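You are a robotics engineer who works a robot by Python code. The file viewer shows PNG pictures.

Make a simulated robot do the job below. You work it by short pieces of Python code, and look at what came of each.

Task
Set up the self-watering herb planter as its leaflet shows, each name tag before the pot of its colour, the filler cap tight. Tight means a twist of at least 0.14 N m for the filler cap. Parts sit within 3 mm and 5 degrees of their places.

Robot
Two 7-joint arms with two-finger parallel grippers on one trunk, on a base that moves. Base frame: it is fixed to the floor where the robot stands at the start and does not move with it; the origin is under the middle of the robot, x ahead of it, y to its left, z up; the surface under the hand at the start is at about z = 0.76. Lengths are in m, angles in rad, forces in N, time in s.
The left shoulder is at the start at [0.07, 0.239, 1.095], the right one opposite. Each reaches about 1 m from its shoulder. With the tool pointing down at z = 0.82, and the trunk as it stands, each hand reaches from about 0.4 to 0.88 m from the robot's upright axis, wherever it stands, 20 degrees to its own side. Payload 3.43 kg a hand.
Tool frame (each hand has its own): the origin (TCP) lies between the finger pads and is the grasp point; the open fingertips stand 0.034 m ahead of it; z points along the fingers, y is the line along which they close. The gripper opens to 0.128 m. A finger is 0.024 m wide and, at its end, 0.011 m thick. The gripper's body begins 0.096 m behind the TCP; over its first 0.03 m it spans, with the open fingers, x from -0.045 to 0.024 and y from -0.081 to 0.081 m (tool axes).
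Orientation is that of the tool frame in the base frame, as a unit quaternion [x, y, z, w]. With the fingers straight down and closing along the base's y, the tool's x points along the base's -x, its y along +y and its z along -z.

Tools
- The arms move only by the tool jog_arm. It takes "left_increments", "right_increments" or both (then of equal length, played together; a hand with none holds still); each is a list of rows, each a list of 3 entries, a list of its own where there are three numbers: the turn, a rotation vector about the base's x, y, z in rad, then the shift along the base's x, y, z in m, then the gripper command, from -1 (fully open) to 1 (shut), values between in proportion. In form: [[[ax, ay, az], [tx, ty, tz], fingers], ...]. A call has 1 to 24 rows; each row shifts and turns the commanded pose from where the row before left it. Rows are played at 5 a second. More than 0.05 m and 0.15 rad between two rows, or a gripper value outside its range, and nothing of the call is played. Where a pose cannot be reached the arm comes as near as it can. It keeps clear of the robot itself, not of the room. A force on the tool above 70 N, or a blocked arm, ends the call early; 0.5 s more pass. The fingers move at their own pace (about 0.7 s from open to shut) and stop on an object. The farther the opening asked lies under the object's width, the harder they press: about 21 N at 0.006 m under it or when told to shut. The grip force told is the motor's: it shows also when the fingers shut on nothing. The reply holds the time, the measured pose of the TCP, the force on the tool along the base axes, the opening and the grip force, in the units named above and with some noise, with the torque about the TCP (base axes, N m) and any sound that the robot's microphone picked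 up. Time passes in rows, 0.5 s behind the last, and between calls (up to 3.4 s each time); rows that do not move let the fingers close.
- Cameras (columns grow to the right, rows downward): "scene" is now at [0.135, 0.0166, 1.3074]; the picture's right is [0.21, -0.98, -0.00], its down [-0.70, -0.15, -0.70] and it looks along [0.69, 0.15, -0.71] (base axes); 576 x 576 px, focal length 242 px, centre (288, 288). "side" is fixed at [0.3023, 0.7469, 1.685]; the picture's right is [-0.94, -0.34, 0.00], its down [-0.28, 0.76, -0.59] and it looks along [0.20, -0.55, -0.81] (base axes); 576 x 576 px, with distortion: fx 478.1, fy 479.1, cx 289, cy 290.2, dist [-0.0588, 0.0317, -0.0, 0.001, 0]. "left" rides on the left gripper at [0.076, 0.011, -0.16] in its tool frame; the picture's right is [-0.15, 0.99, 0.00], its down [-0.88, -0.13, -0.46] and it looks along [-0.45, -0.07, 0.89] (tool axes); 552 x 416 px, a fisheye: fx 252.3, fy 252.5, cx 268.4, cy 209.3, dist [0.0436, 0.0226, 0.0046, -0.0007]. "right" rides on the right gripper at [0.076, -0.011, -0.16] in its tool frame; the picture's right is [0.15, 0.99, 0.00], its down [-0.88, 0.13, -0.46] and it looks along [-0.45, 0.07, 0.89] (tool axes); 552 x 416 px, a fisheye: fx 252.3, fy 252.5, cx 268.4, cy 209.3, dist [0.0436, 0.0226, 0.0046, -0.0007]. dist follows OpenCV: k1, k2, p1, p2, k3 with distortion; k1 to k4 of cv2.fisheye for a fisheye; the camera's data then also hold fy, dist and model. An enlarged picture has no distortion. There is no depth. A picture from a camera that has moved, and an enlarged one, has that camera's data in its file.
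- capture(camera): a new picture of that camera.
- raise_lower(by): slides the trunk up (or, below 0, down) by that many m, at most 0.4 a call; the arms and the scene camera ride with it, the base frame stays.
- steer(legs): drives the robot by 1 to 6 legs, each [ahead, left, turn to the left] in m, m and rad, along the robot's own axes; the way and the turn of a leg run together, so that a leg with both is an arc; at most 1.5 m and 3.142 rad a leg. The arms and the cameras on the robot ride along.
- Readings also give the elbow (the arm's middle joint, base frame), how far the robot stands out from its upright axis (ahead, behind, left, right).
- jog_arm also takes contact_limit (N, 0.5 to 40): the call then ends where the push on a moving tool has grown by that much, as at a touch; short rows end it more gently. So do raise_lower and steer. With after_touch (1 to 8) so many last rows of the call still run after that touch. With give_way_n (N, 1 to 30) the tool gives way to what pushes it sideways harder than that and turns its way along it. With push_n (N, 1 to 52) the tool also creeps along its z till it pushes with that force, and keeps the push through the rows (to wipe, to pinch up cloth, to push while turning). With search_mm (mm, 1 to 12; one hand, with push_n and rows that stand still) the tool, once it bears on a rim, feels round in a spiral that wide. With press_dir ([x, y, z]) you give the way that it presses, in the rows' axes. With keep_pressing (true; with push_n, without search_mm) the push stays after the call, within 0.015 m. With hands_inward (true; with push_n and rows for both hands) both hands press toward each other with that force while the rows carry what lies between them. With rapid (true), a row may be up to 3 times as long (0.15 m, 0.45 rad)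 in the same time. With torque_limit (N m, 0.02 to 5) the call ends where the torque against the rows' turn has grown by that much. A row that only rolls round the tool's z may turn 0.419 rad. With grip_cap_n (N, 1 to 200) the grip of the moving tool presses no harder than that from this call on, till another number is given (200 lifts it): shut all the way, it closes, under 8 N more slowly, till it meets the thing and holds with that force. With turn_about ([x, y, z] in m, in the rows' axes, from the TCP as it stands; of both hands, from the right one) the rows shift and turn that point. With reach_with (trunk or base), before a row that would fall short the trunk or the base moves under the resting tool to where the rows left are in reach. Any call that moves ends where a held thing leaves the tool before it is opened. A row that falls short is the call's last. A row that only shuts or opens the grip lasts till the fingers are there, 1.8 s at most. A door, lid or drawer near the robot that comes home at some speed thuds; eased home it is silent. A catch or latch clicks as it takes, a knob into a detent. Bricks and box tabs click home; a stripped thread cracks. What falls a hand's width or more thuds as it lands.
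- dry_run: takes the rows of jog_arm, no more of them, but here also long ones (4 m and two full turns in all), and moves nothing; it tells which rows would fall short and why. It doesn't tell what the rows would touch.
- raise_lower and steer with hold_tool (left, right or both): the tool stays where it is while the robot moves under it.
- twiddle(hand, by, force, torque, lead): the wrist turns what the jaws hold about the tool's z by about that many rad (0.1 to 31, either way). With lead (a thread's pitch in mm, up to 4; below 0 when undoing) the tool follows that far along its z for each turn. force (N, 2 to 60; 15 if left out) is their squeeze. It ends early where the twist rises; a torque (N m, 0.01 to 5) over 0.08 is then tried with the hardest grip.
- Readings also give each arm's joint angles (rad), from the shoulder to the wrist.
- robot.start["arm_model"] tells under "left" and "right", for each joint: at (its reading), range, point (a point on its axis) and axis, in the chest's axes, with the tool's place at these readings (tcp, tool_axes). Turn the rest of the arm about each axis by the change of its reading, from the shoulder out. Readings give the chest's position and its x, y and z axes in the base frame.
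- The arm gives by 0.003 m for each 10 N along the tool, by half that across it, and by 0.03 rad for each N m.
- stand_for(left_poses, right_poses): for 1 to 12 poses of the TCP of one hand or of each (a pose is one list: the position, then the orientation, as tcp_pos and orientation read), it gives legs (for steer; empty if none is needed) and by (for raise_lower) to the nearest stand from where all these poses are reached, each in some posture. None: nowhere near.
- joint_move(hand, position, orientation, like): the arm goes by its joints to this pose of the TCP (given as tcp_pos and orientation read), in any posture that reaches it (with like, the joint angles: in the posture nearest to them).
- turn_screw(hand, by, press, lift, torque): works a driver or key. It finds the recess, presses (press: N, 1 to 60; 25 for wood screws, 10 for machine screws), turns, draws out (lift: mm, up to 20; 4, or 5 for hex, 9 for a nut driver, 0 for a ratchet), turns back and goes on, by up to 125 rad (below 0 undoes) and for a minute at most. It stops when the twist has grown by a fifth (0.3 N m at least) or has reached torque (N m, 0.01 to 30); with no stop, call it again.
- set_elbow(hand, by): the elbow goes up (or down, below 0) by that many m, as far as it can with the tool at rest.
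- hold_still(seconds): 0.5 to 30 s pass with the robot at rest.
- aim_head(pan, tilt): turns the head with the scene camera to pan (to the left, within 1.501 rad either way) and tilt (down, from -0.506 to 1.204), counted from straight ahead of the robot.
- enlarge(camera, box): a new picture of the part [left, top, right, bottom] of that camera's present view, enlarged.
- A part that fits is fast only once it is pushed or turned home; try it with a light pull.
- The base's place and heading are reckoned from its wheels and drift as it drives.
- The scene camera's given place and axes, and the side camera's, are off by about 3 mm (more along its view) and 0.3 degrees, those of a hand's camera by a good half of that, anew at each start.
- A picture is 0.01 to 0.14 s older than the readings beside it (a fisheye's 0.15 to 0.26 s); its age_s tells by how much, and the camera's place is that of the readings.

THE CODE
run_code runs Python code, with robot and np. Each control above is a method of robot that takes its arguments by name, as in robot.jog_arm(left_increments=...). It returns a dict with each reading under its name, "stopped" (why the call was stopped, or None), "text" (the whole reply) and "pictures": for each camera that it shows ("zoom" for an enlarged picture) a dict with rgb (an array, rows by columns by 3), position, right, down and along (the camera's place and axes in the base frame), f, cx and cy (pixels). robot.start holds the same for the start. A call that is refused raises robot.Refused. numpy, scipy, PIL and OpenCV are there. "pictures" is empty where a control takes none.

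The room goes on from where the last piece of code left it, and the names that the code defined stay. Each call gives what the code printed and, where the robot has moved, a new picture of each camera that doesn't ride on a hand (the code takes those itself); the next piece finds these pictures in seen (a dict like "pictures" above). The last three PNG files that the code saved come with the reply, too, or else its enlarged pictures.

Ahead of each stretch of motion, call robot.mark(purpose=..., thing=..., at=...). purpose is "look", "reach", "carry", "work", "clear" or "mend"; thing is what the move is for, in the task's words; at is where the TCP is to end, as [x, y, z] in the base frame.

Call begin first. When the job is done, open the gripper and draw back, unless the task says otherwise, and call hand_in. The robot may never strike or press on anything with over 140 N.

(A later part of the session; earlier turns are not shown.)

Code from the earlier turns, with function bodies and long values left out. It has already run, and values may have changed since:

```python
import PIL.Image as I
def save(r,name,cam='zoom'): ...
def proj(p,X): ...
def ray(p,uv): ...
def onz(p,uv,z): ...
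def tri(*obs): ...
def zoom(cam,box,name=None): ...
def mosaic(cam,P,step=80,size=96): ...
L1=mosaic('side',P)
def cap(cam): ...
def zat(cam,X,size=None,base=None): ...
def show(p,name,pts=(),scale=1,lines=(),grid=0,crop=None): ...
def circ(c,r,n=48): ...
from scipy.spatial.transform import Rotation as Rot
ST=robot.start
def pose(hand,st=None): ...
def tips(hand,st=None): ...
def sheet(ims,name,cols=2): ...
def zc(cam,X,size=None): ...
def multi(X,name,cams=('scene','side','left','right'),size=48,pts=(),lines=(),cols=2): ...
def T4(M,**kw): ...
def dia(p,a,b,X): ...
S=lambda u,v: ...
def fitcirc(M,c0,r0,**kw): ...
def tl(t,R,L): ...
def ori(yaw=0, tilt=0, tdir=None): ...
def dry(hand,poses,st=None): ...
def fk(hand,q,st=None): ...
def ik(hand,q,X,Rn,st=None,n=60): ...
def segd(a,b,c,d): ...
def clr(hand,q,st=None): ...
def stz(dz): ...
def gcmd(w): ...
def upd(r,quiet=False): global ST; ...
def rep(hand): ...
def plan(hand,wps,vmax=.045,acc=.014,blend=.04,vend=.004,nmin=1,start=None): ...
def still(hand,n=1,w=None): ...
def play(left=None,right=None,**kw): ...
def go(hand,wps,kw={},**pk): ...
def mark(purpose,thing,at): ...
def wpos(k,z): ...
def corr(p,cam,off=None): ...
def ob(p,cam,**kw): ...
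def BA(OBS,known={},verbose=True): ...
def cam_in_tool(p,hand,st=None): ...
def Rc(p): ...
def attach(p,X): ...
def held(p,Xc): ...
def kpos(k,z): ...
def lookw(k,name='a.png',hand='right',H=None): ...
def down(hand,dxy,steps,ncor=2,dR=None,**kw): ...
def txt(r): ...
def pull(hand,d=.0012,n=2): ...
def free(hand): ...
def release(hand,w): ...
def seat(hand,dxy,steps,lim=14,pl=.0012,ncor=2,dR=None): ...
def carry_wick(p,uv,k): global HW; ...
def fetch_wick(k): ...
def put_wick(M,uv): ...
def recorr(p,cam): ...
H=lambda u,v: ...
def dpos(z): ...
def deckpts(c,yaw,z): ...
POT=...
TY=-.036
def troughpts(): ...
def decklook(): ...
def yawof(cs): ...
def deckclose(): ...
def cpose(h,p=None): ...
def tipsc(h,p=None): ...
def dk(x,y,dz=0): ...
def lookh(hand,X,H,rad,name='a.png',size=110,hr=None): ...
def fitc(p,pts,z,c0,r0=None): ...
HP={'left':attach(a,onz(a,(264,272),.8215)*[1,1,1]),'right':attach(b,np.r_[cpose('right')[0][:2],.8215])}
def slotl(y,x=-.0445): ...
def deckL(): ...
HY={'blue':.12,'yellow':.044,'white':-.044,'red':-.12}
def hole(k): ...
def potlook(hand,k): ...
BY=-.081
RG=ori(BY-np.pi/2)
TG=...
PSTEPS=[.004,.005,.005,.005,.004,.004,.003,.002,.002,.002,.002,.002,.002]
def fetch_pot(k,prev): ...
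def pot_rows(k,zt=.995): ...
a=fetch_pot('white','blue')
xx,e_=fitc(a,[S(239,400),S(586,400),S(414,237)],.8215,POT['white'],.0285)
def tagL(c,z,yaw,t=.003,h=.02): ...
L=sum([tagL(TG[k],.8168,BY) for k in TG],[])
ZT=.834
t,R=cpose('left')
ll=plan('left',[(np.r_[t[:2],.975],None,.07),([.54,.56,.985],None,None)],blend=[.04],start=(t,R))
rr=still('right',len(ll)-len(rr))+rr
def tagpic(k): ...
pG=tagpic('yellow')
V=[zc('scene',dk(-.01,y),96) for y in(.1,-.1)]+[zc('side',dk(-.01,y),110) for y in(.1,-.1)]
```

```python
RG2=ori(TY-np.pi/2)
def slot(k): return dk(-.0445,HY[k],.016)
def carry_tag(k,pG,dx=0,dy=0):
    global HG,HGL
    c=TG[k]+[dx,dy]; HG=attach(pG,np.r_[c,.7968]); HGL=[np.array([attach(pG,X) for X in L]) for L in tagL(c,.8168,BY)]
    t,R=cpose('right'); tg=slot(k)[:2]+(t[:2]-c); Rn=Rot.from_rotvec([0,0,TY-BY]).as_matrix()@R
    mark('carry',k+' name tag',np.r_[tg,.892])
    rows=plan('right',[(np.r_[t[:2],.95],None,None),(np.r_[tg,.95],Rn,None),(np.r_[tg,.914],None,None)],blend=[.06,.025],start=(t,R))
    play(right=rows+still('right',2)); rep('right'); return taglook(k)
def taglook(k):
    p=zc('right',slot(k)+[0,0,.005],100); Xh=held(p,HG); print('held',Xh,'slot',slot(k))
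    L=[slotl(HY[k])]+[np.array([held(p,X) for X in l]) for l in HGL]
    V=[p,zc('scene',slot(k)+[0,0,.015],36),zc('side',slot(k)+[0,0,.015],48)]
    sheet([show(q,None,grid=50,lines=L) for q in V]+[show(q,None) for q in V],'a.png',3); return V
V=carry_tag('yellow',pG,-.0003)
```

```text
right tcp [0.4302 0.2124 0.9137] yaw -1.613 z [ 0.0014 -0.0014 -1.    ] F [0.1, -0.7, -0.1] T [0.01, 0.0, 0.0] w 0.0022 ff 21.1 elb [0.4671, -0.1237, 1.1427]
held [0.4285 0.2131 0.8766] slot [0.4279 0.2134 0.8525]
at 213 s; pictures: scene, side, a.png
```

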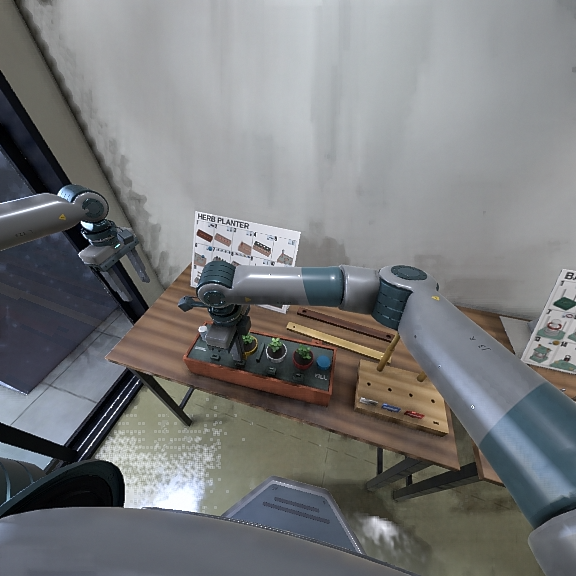

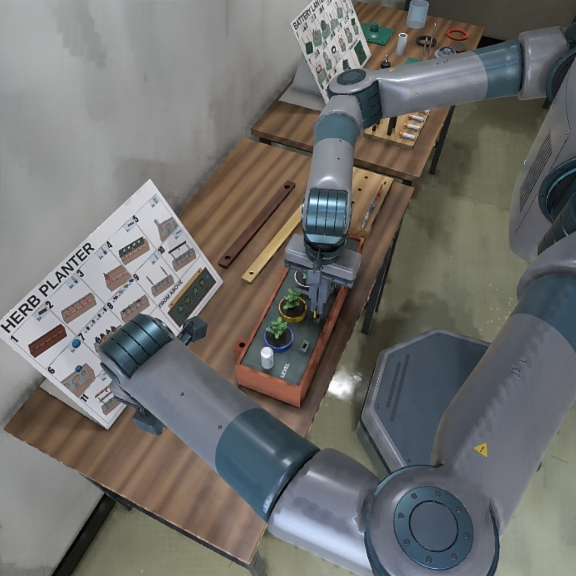

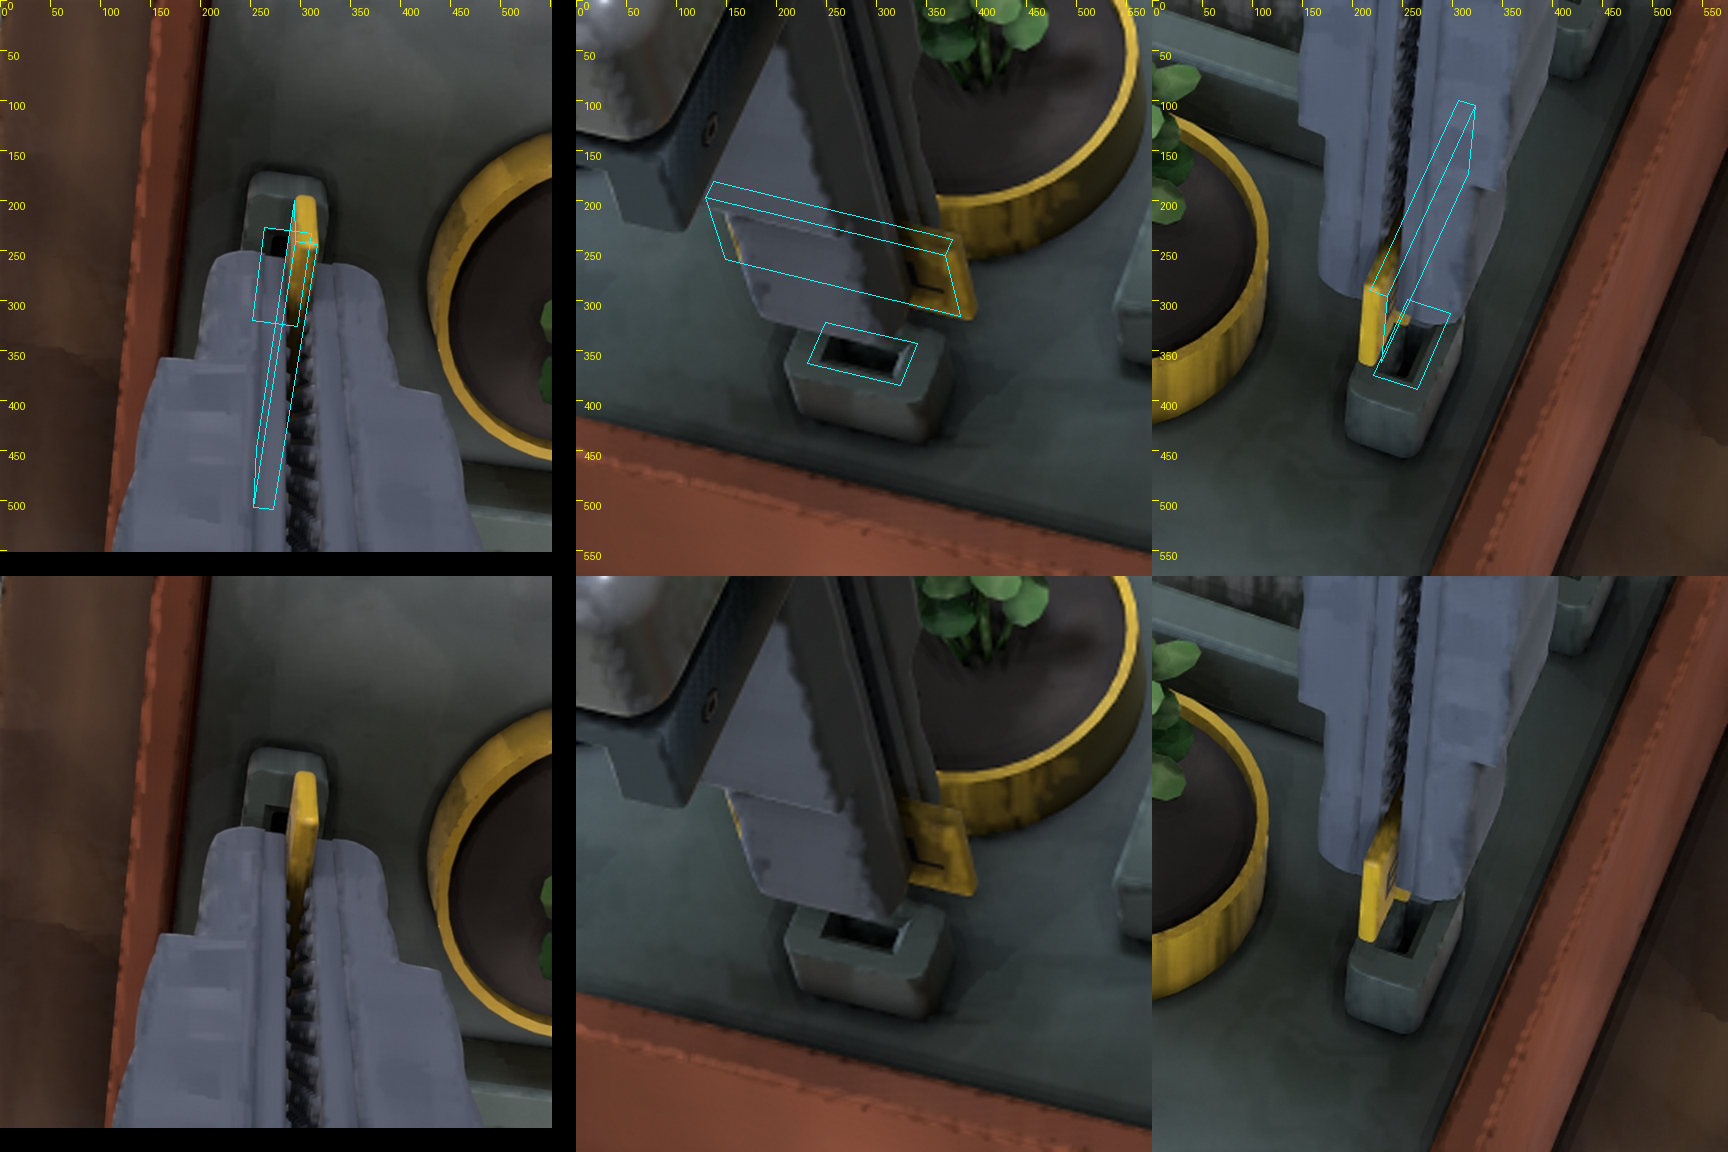

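```python
TSTEPS=[.002,.003,.003,.002,.002,.002,.002,.002,.002,.002,.002,.002,.002,.002]
r=seat('right',(-.0015,.0021),TSTEPS,lim=12); V=taglook('yellow')
```

```text
STOPPED: stopped in row 14 (right hand): the force on the tool changed by as much as was asked; the commanded pose now lies on the row's line, as far along as the tool got
right tcp [0.4288 0.2142 0.8917] yaw -1.613 z [ 0.  0. -1.] F [0.2, 0.3, -0.1] T [-0.01, -0.01, 0.02] w 0.0022 ff 20.8 elb [0.4661, -0.1213, 1.1315]
stopped in row 14 (right hand): the force on the tool changed by as much as was asked; the commanded pose now lies on the row's line, as far along as the tool got
held [0.4268 0.215  0.8562] slot [0.4279 0.2134 0.8525]
at 216 s; pictures: scene, side, a.png
```

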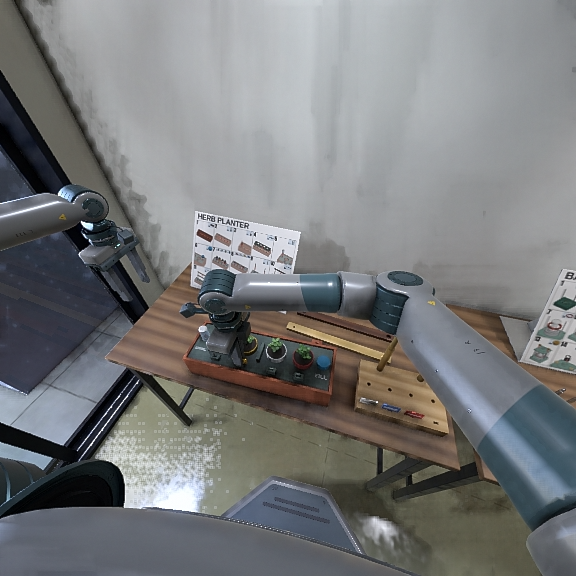

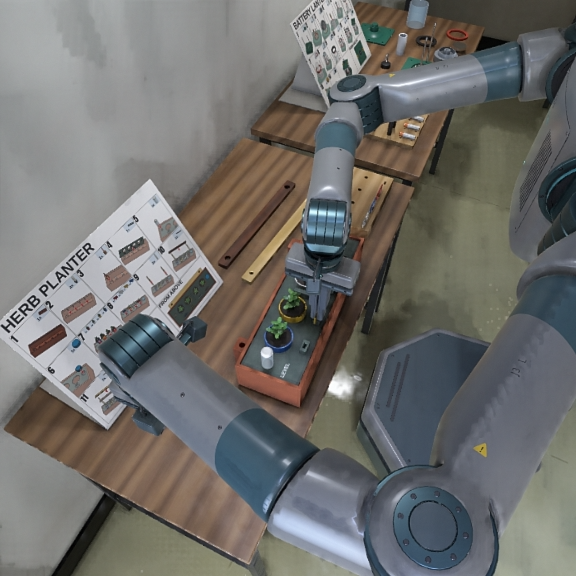

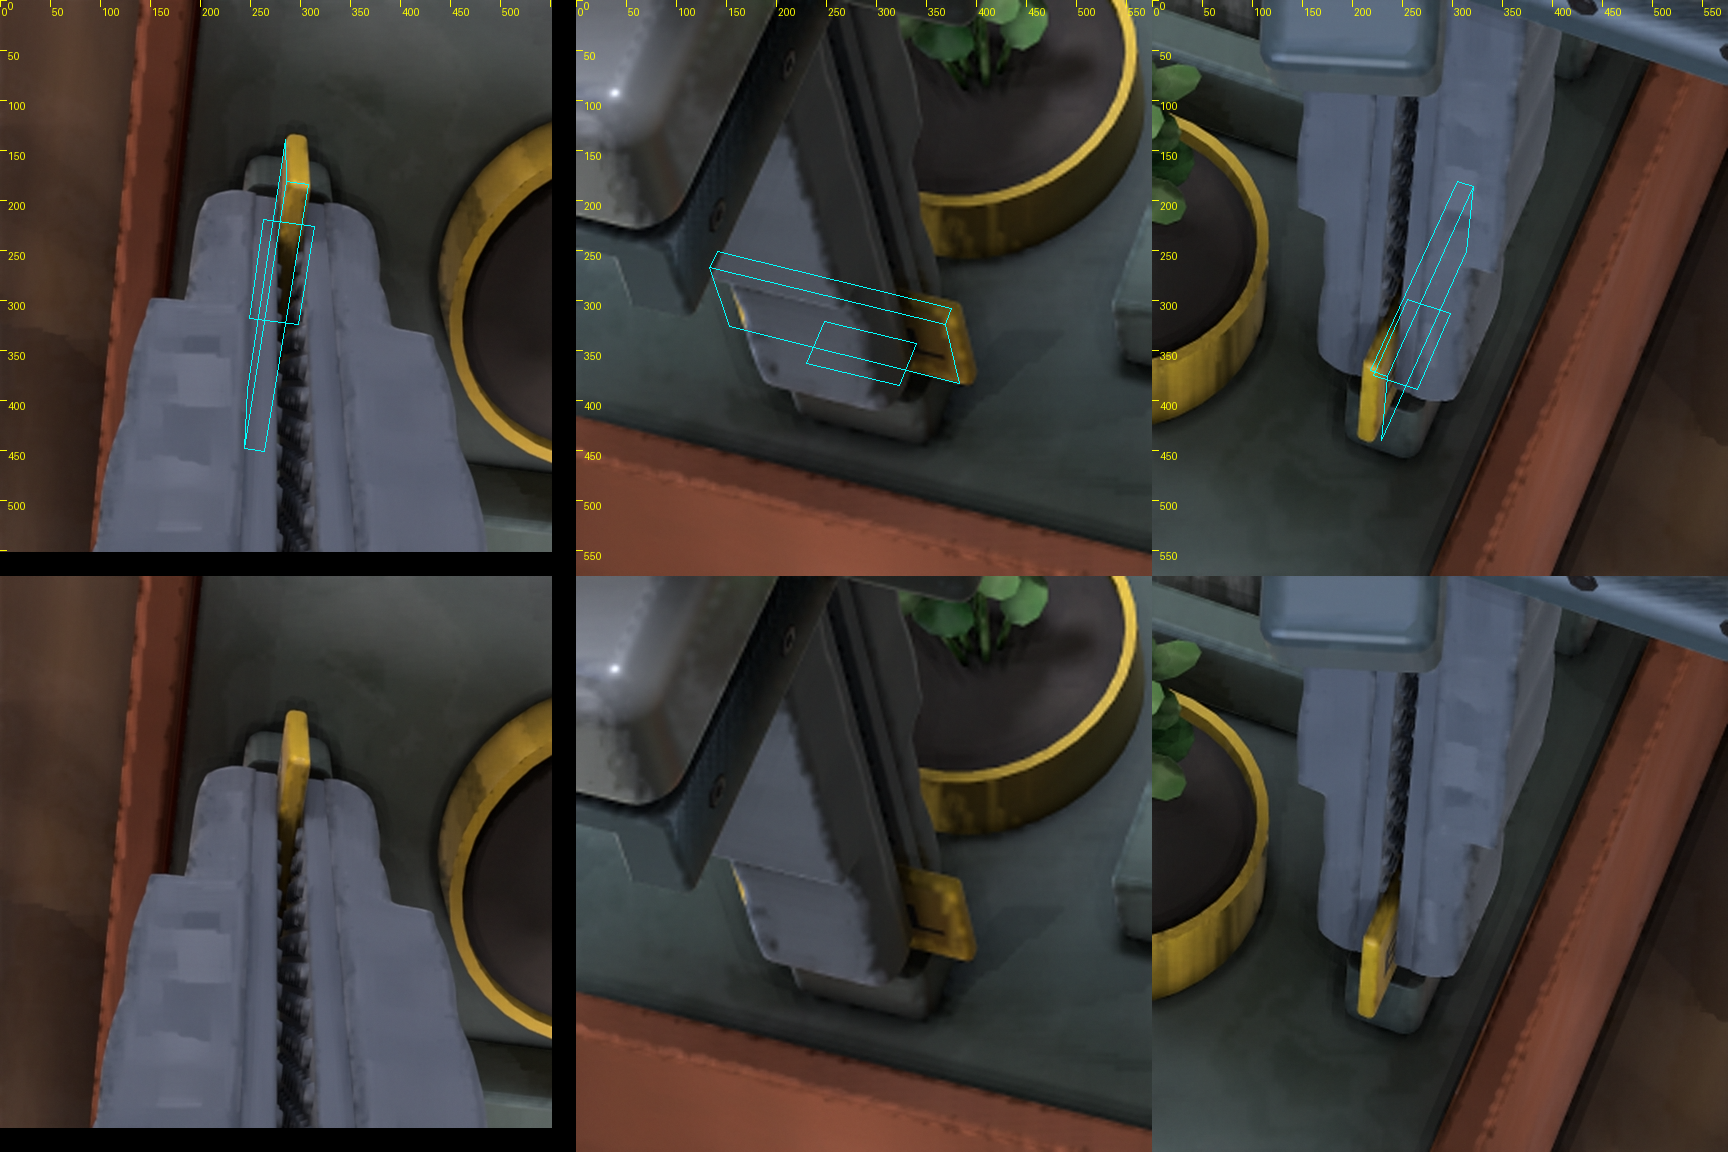

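```python
mark('work','yellow name tag',pose('right')[0])
r=seat('right',(0,0),[.002]*6,lim=19,ncor=1)
pull('right',max(0,ST['right_force'][2])/2500+.0012,1)
```

```text
STOPPED: stopped in row 6 (right hand): the force on the tool changed by as much as was asked; the commanded pose now lies on the row's line, as far along as the tool got
right tcp [0.4288 0.2139 0.8917] yaw -1.613 z [ 0.0042 -0.0015 -1.    ] F [-0.4, 0.8, 0.8] T [0.01, 0.0, -0.02] w 0.0022 ff 21.2 elb [0.4661, -0.1213, 1.1315]
stopped in row 6 (right hand): the force on the tool changed by as much as was asked; the commanded pose now lies on the row's line, as far along as the tool got
right tcp [0.4275 0.2133 0.8934] yaw -1.613 z [ 0.0042 -0.0015 -1.    ] F [-0.5, -0.4, 0.2] T [-0.01, 0.0, 0.0] w 0.0022 ff 21.0 elb [0.4682, -0.1254, 1.1351]
left_mean force: [-0.02, 0.11, -0.19] | right_mean force: [-0.03, -0.1, -0.17]
at 219 s; pictures: scene, side
```

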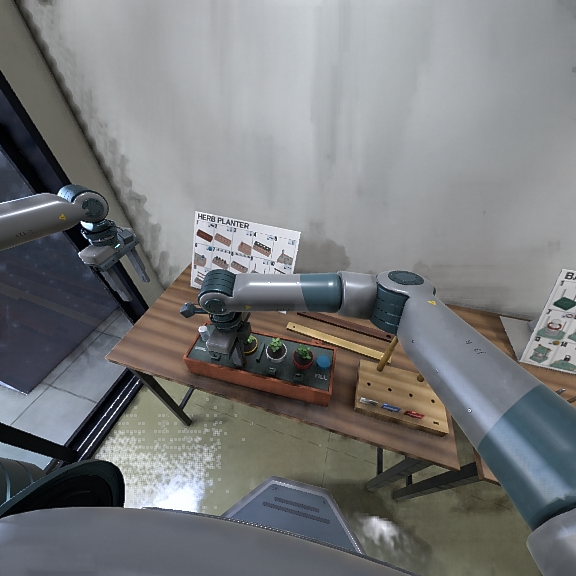

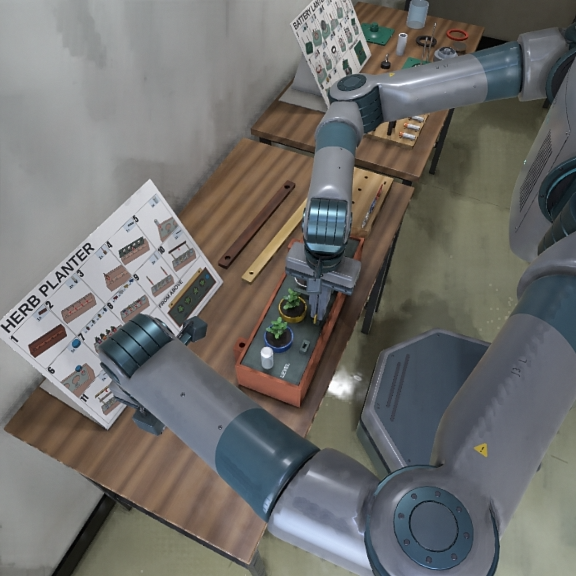

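```python
def ony(p,uv,y):
    d=ray(p,uv); return p['position']+d*(y-p['position'][1])/d[1]
print(ony(V[2],(216,365),.2322),ony(V[2],(251,324),.2172))
LL=I.fromarray(L1)
a=LL.crop((700,1180,1060,1380)).resize((1440,800),I.LANCZOS); b=LL.crop((890,560,1220,630)).resize((1440,305),I.LANCZOS); c=LL.crop((1660,800,1960,960)).resize((1440,768),I.LANCZOS)
Sx=I.new('RGB',(1440,1873)); Sx.paste(a,(0,0)); Sx.paste(b,(0,800)); Sx.paste(c,(0,1105)); Sx.save('a.png')
V2=[zc('right',slot('blue'),50),zc('side',slot('blue'),24),zc('scene',slot('red'),16),zc('scene',np.r_[TG['yellow'],.794],20)]
sheet([show(q,None,grid=50) for q in V2],'b.png',2)
```

```text
[0.4308 0.2322 0.8717] [0.429  0.2172 0.8638]
at 219 s; pictures: a.png, b.png
```

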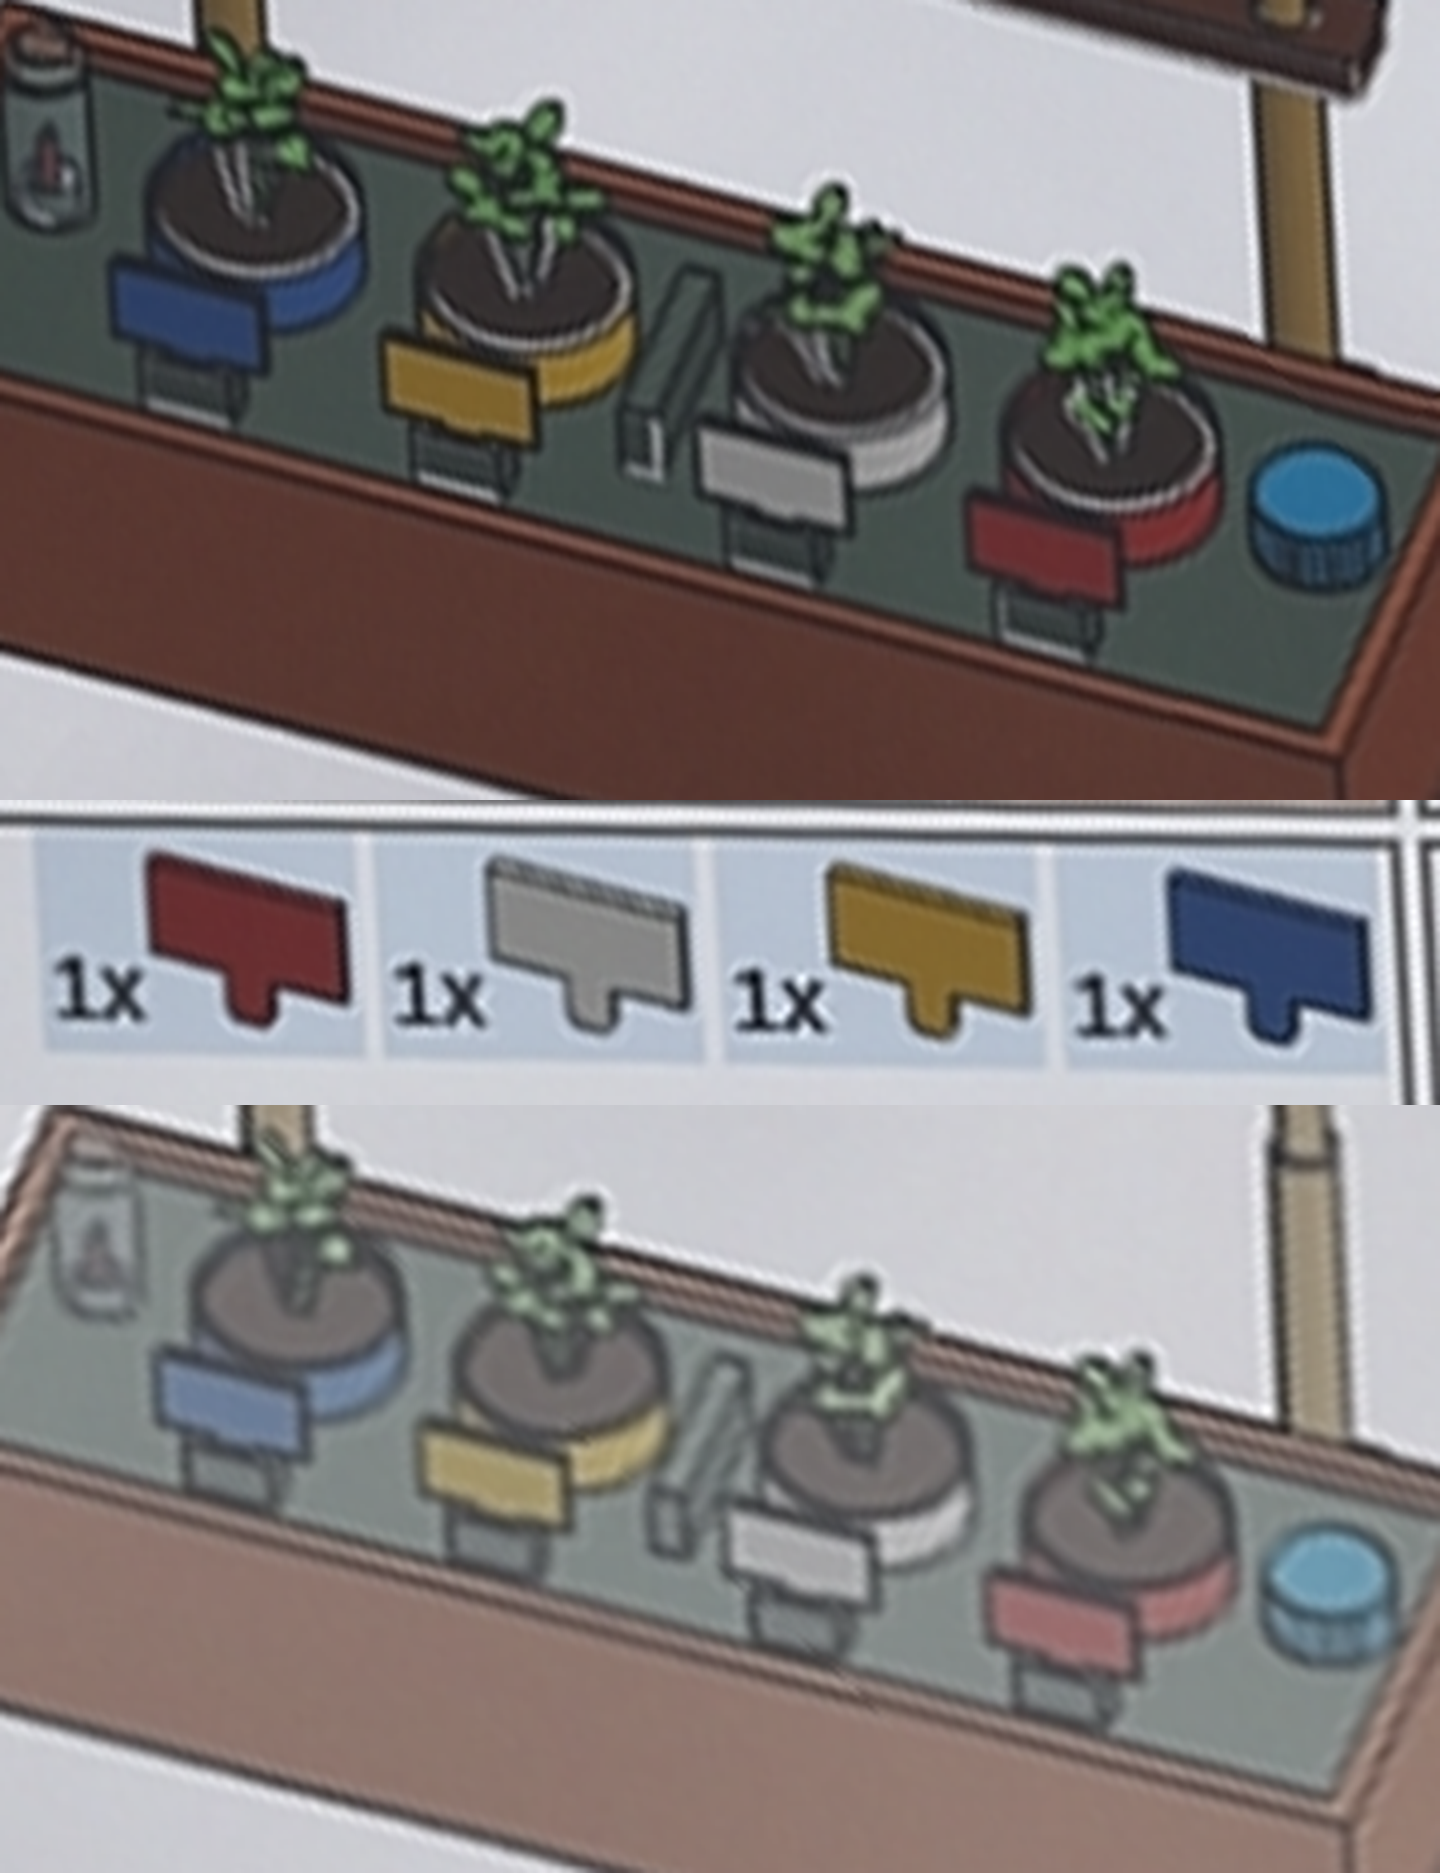

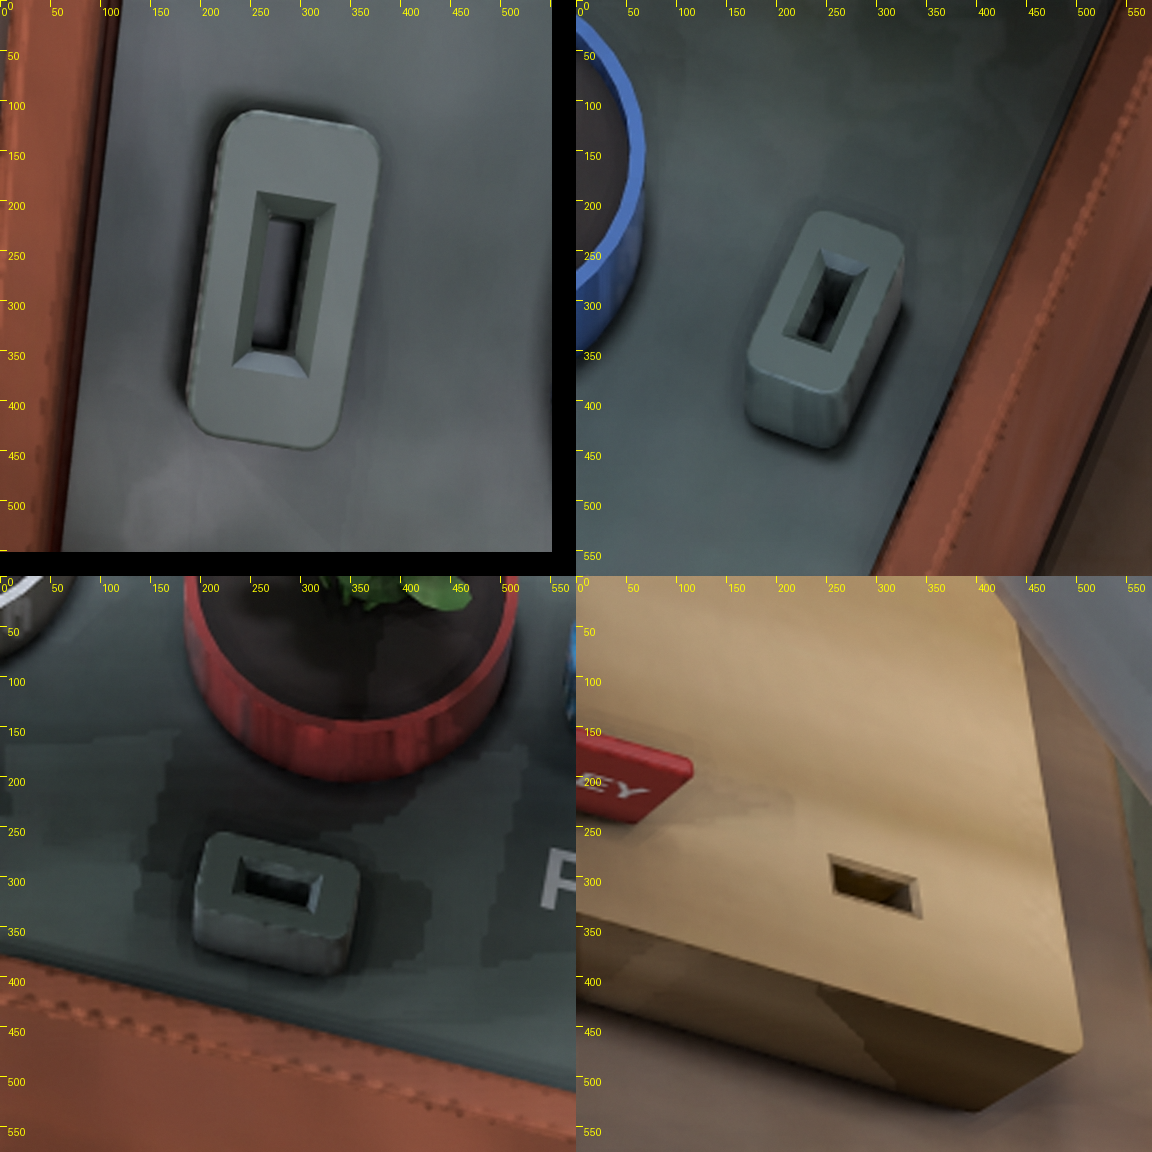

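```python
r=seat('right',(.0008,.0003),[.0012,.0012,.001,.001],lim=3,ncor=1)
def fetch_tag(k,prev):
    mark('clear',prev+' name tag',pose('right')[0]+[0,0,.05]); release('right',.012)
    t,R=cpose('right'); mark('reach',k+' name tag',np.r_[TG[k],ZT])
    rows=plan('right',[(np.r_[t[:2],.945],None,.013),(np.r_[TG[k],.94],RG,.02),(np.r_[TG[k],.86],RG,None),(np.r_[TG[k],ZT],RG,.018)],blend=[.025,.05,.01],start=(t,R))
    play(right=rows); play(right=still('right',1,0)); rep('right'); print(cpose('right')[0])
    p=zc('right',np.r_[TG[k],.81],110); j=prev
    L=tagL(TG[k],.8168,BY)+tagL(slot(j),.8753,TY)
    sheet([show(p,None,grid=50,lines=L),show(zc('scene',slot(j)+[0,0,.01],32),None,lines=L),show(zc('side',slot(j)+[0,0,.01],40),None,lines=L)],'a.png',3); return p
pG=fetch_tag('blue','yellow')
```

```text
STOPPED: stopped in row 4 (right hand): the force on the tool changed by as much as was asked; the commanded pose now lies on the row's line, as far along as the tool got
right tcp [0.4303 0.2146 0.8922] yaw -1.613 z [ 0.0042 -0.0015 -1.    ] F [-0.2, 0.0, 0.9] T [0.01, 0.01, 0.0] w 0.0022 ff 20.7 elb [0.4682, -0.1254, 1.1351]
stopped in row 4 (right hand): the force on the tool changed by as much as was asked; the commanded pose now lies on the row's line, as far along as the tool got
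right tcp [ 0.407  -0.1973  0.8333] yaw -1.649 z [-0.0044 -0.0041 -1.    ] F [-0.7, -1.9, 1.4] T [-0.11, 0.02, 0.05] w 0.0024 ff 21.0 elb [0.3562, -0.5282, 1.1146]
[ 0.4058 -0.1954  0.8342]
at 225 s; pictures: scene, side, a.png
```

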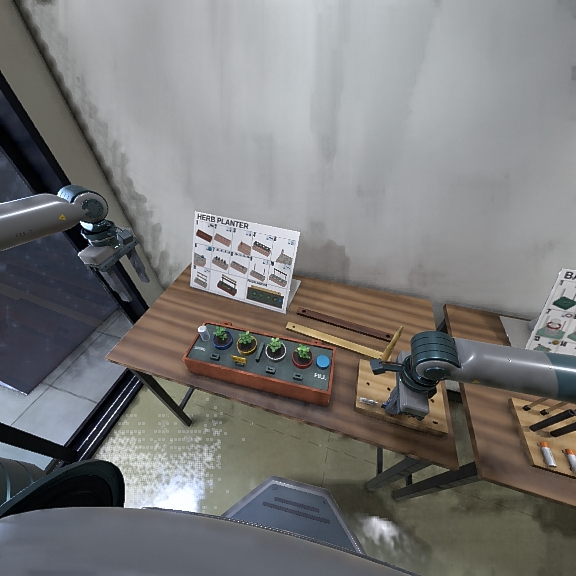

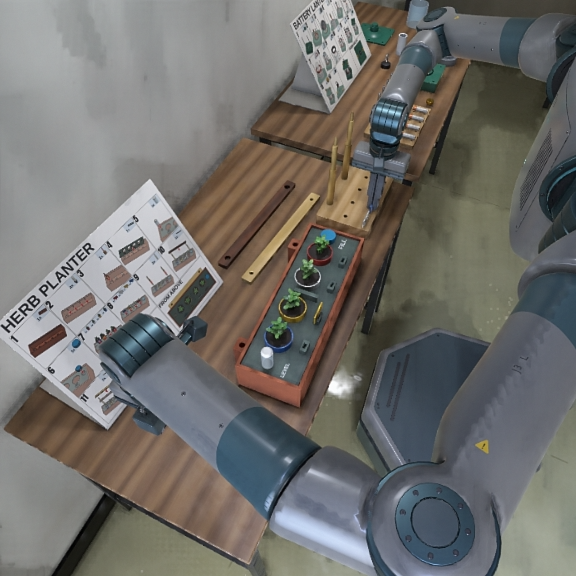

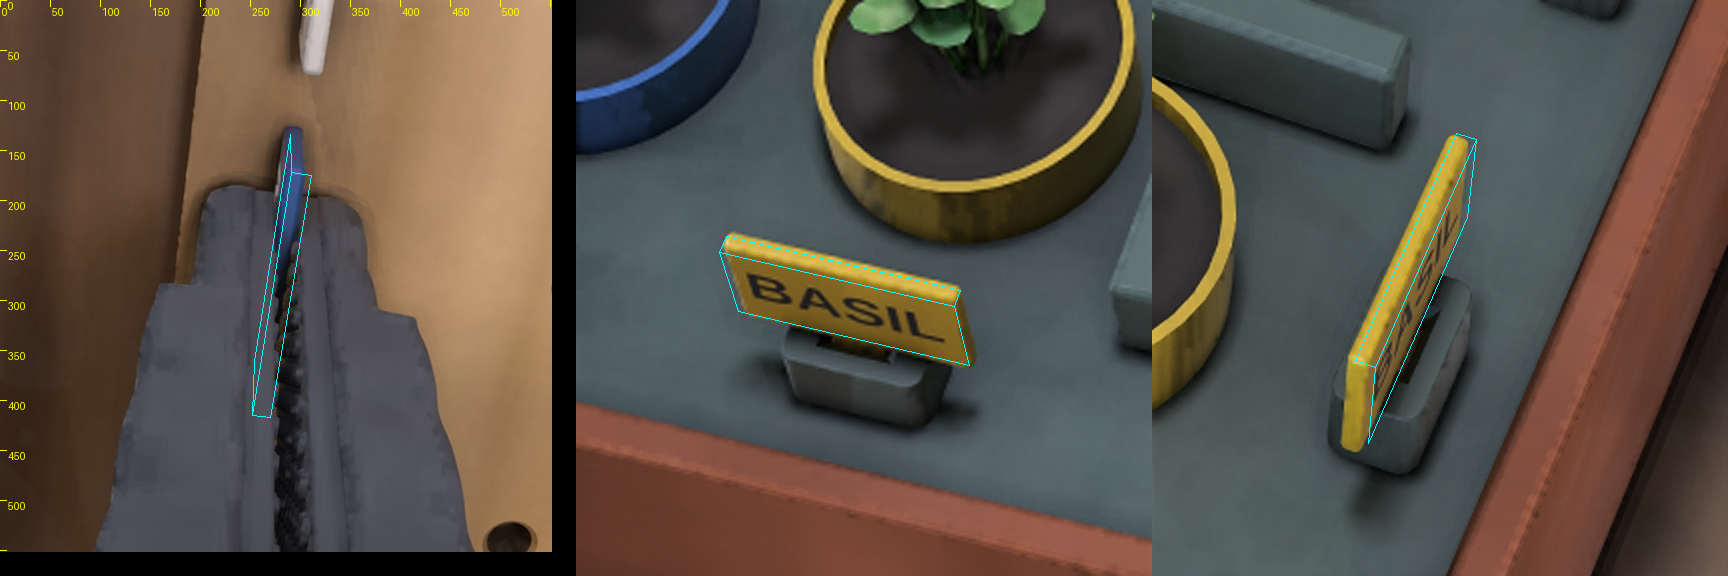

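```python
def carry_tag(k,pG,dx=0,dy=0,bias=(-.001,.0015)):
    global HG,HGL
    c=TG[k]+[dx,dy]; HG=attach(pG,np.r_[c,.7968]); HGL=[np.array([attach(pG,X) for X in L]) for L in tagL(c,.8168,BY)]
    t,R=cpose('right'); tg=slot(k)[:2]+(t[:2]-c)+bias
    mark('carry',k+' name tag',np.r_[tg,.892])
    rows=plan('right',[(np.r_[t[:2],.95],None,None),(np.r_[tg,.95],RG2,None),(np.r_[tg,.914],None,None)],blend=[.06,.025],start=(t,R))
    play(right=rows+still('right',2)); rep('right'); return taglook(k)
V=carry_tag('blue',pG,-.001,.0007)
```

```text
right tcp [0.4299 0.2884 0.9128] yaw -1.615 z [-0.0013  0.0071 -1.    ] F [0.5, 0.5, -0.7] T [-0.01, -0.03, 0.0] w 0.0024 ff 21.1 elb [0.4457, -0.0535, 1.1561]
held [0.4297 0.2901 0.8767] slot [0.4306 0.2893 0.8525]
at 230 s; pictures: scene, side, a.png
```

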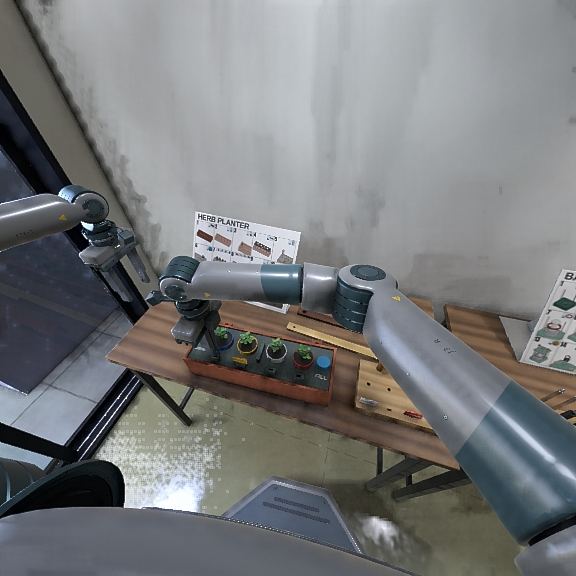

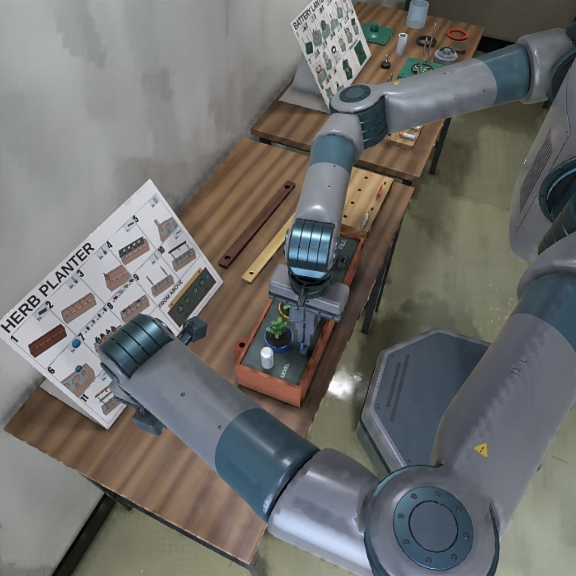

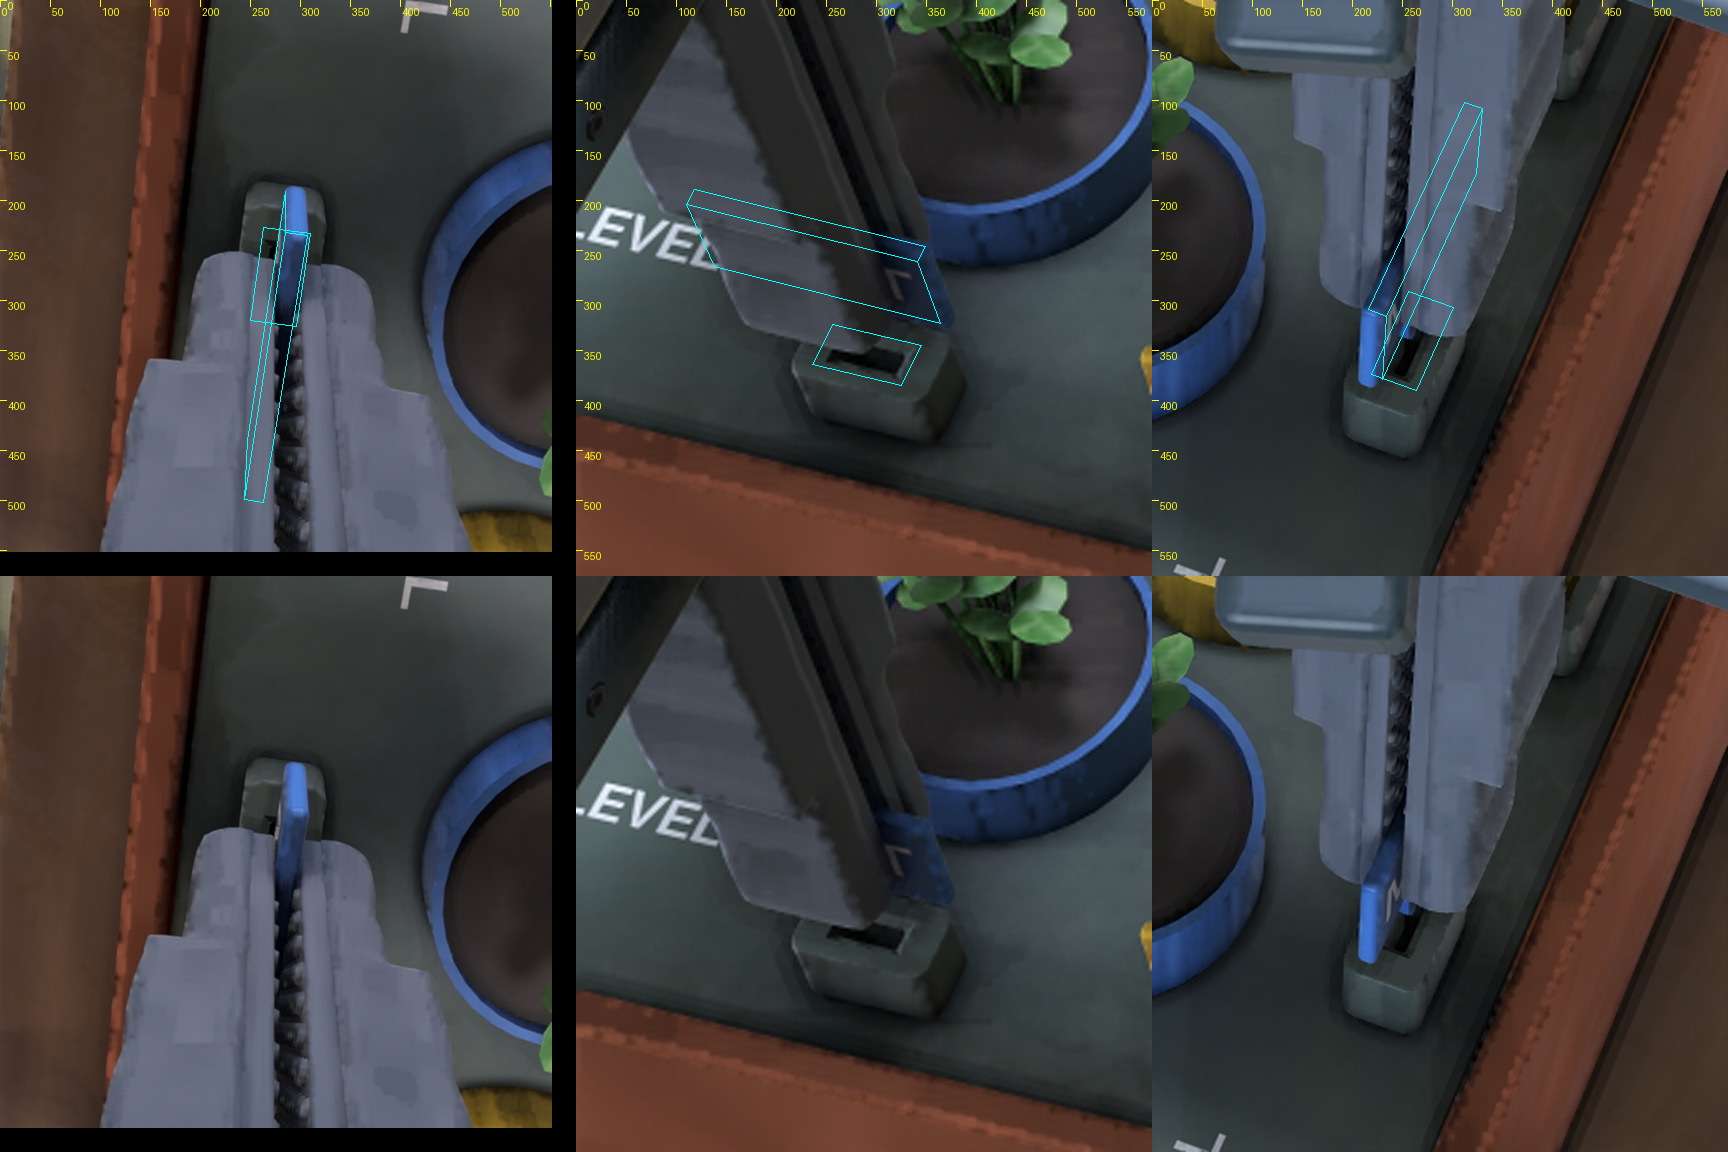

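```python
TSTEPS=[.003,.004,.003,.003,.002,.002,.002,.002,.002,.002,.002,.002]
r=seat('right',(0,.0004),TSTEPS,lim=7); V=taglook('blue')
```

```text
STOPPED: stopped in row 11 (right hand): the force on the tool changed by as much as was asked; the commanded pose now lies on the row's line, as far along as the tool got
right tcp [0.4328 0.2893 0.893 ] yaw -1.613 z [-0.0014  0.0014 -1.    ] F [-0.5, -2.4, 0.9] T [-0.13, 0.01, -0.01] w 0.0024 ff 20.8 elb [0.4406, -0.0518, 1.1466]
stopped in row 11 (right hand): the force on the tool changed by as much as was asked; the commanded pose now lies on the row's line, as far along as the tool got
held [0.4305 0.2922 0.8557] slot [0.4306 0.2893 0.8525]
at 233 s; pictures: scene, side, a.png
```

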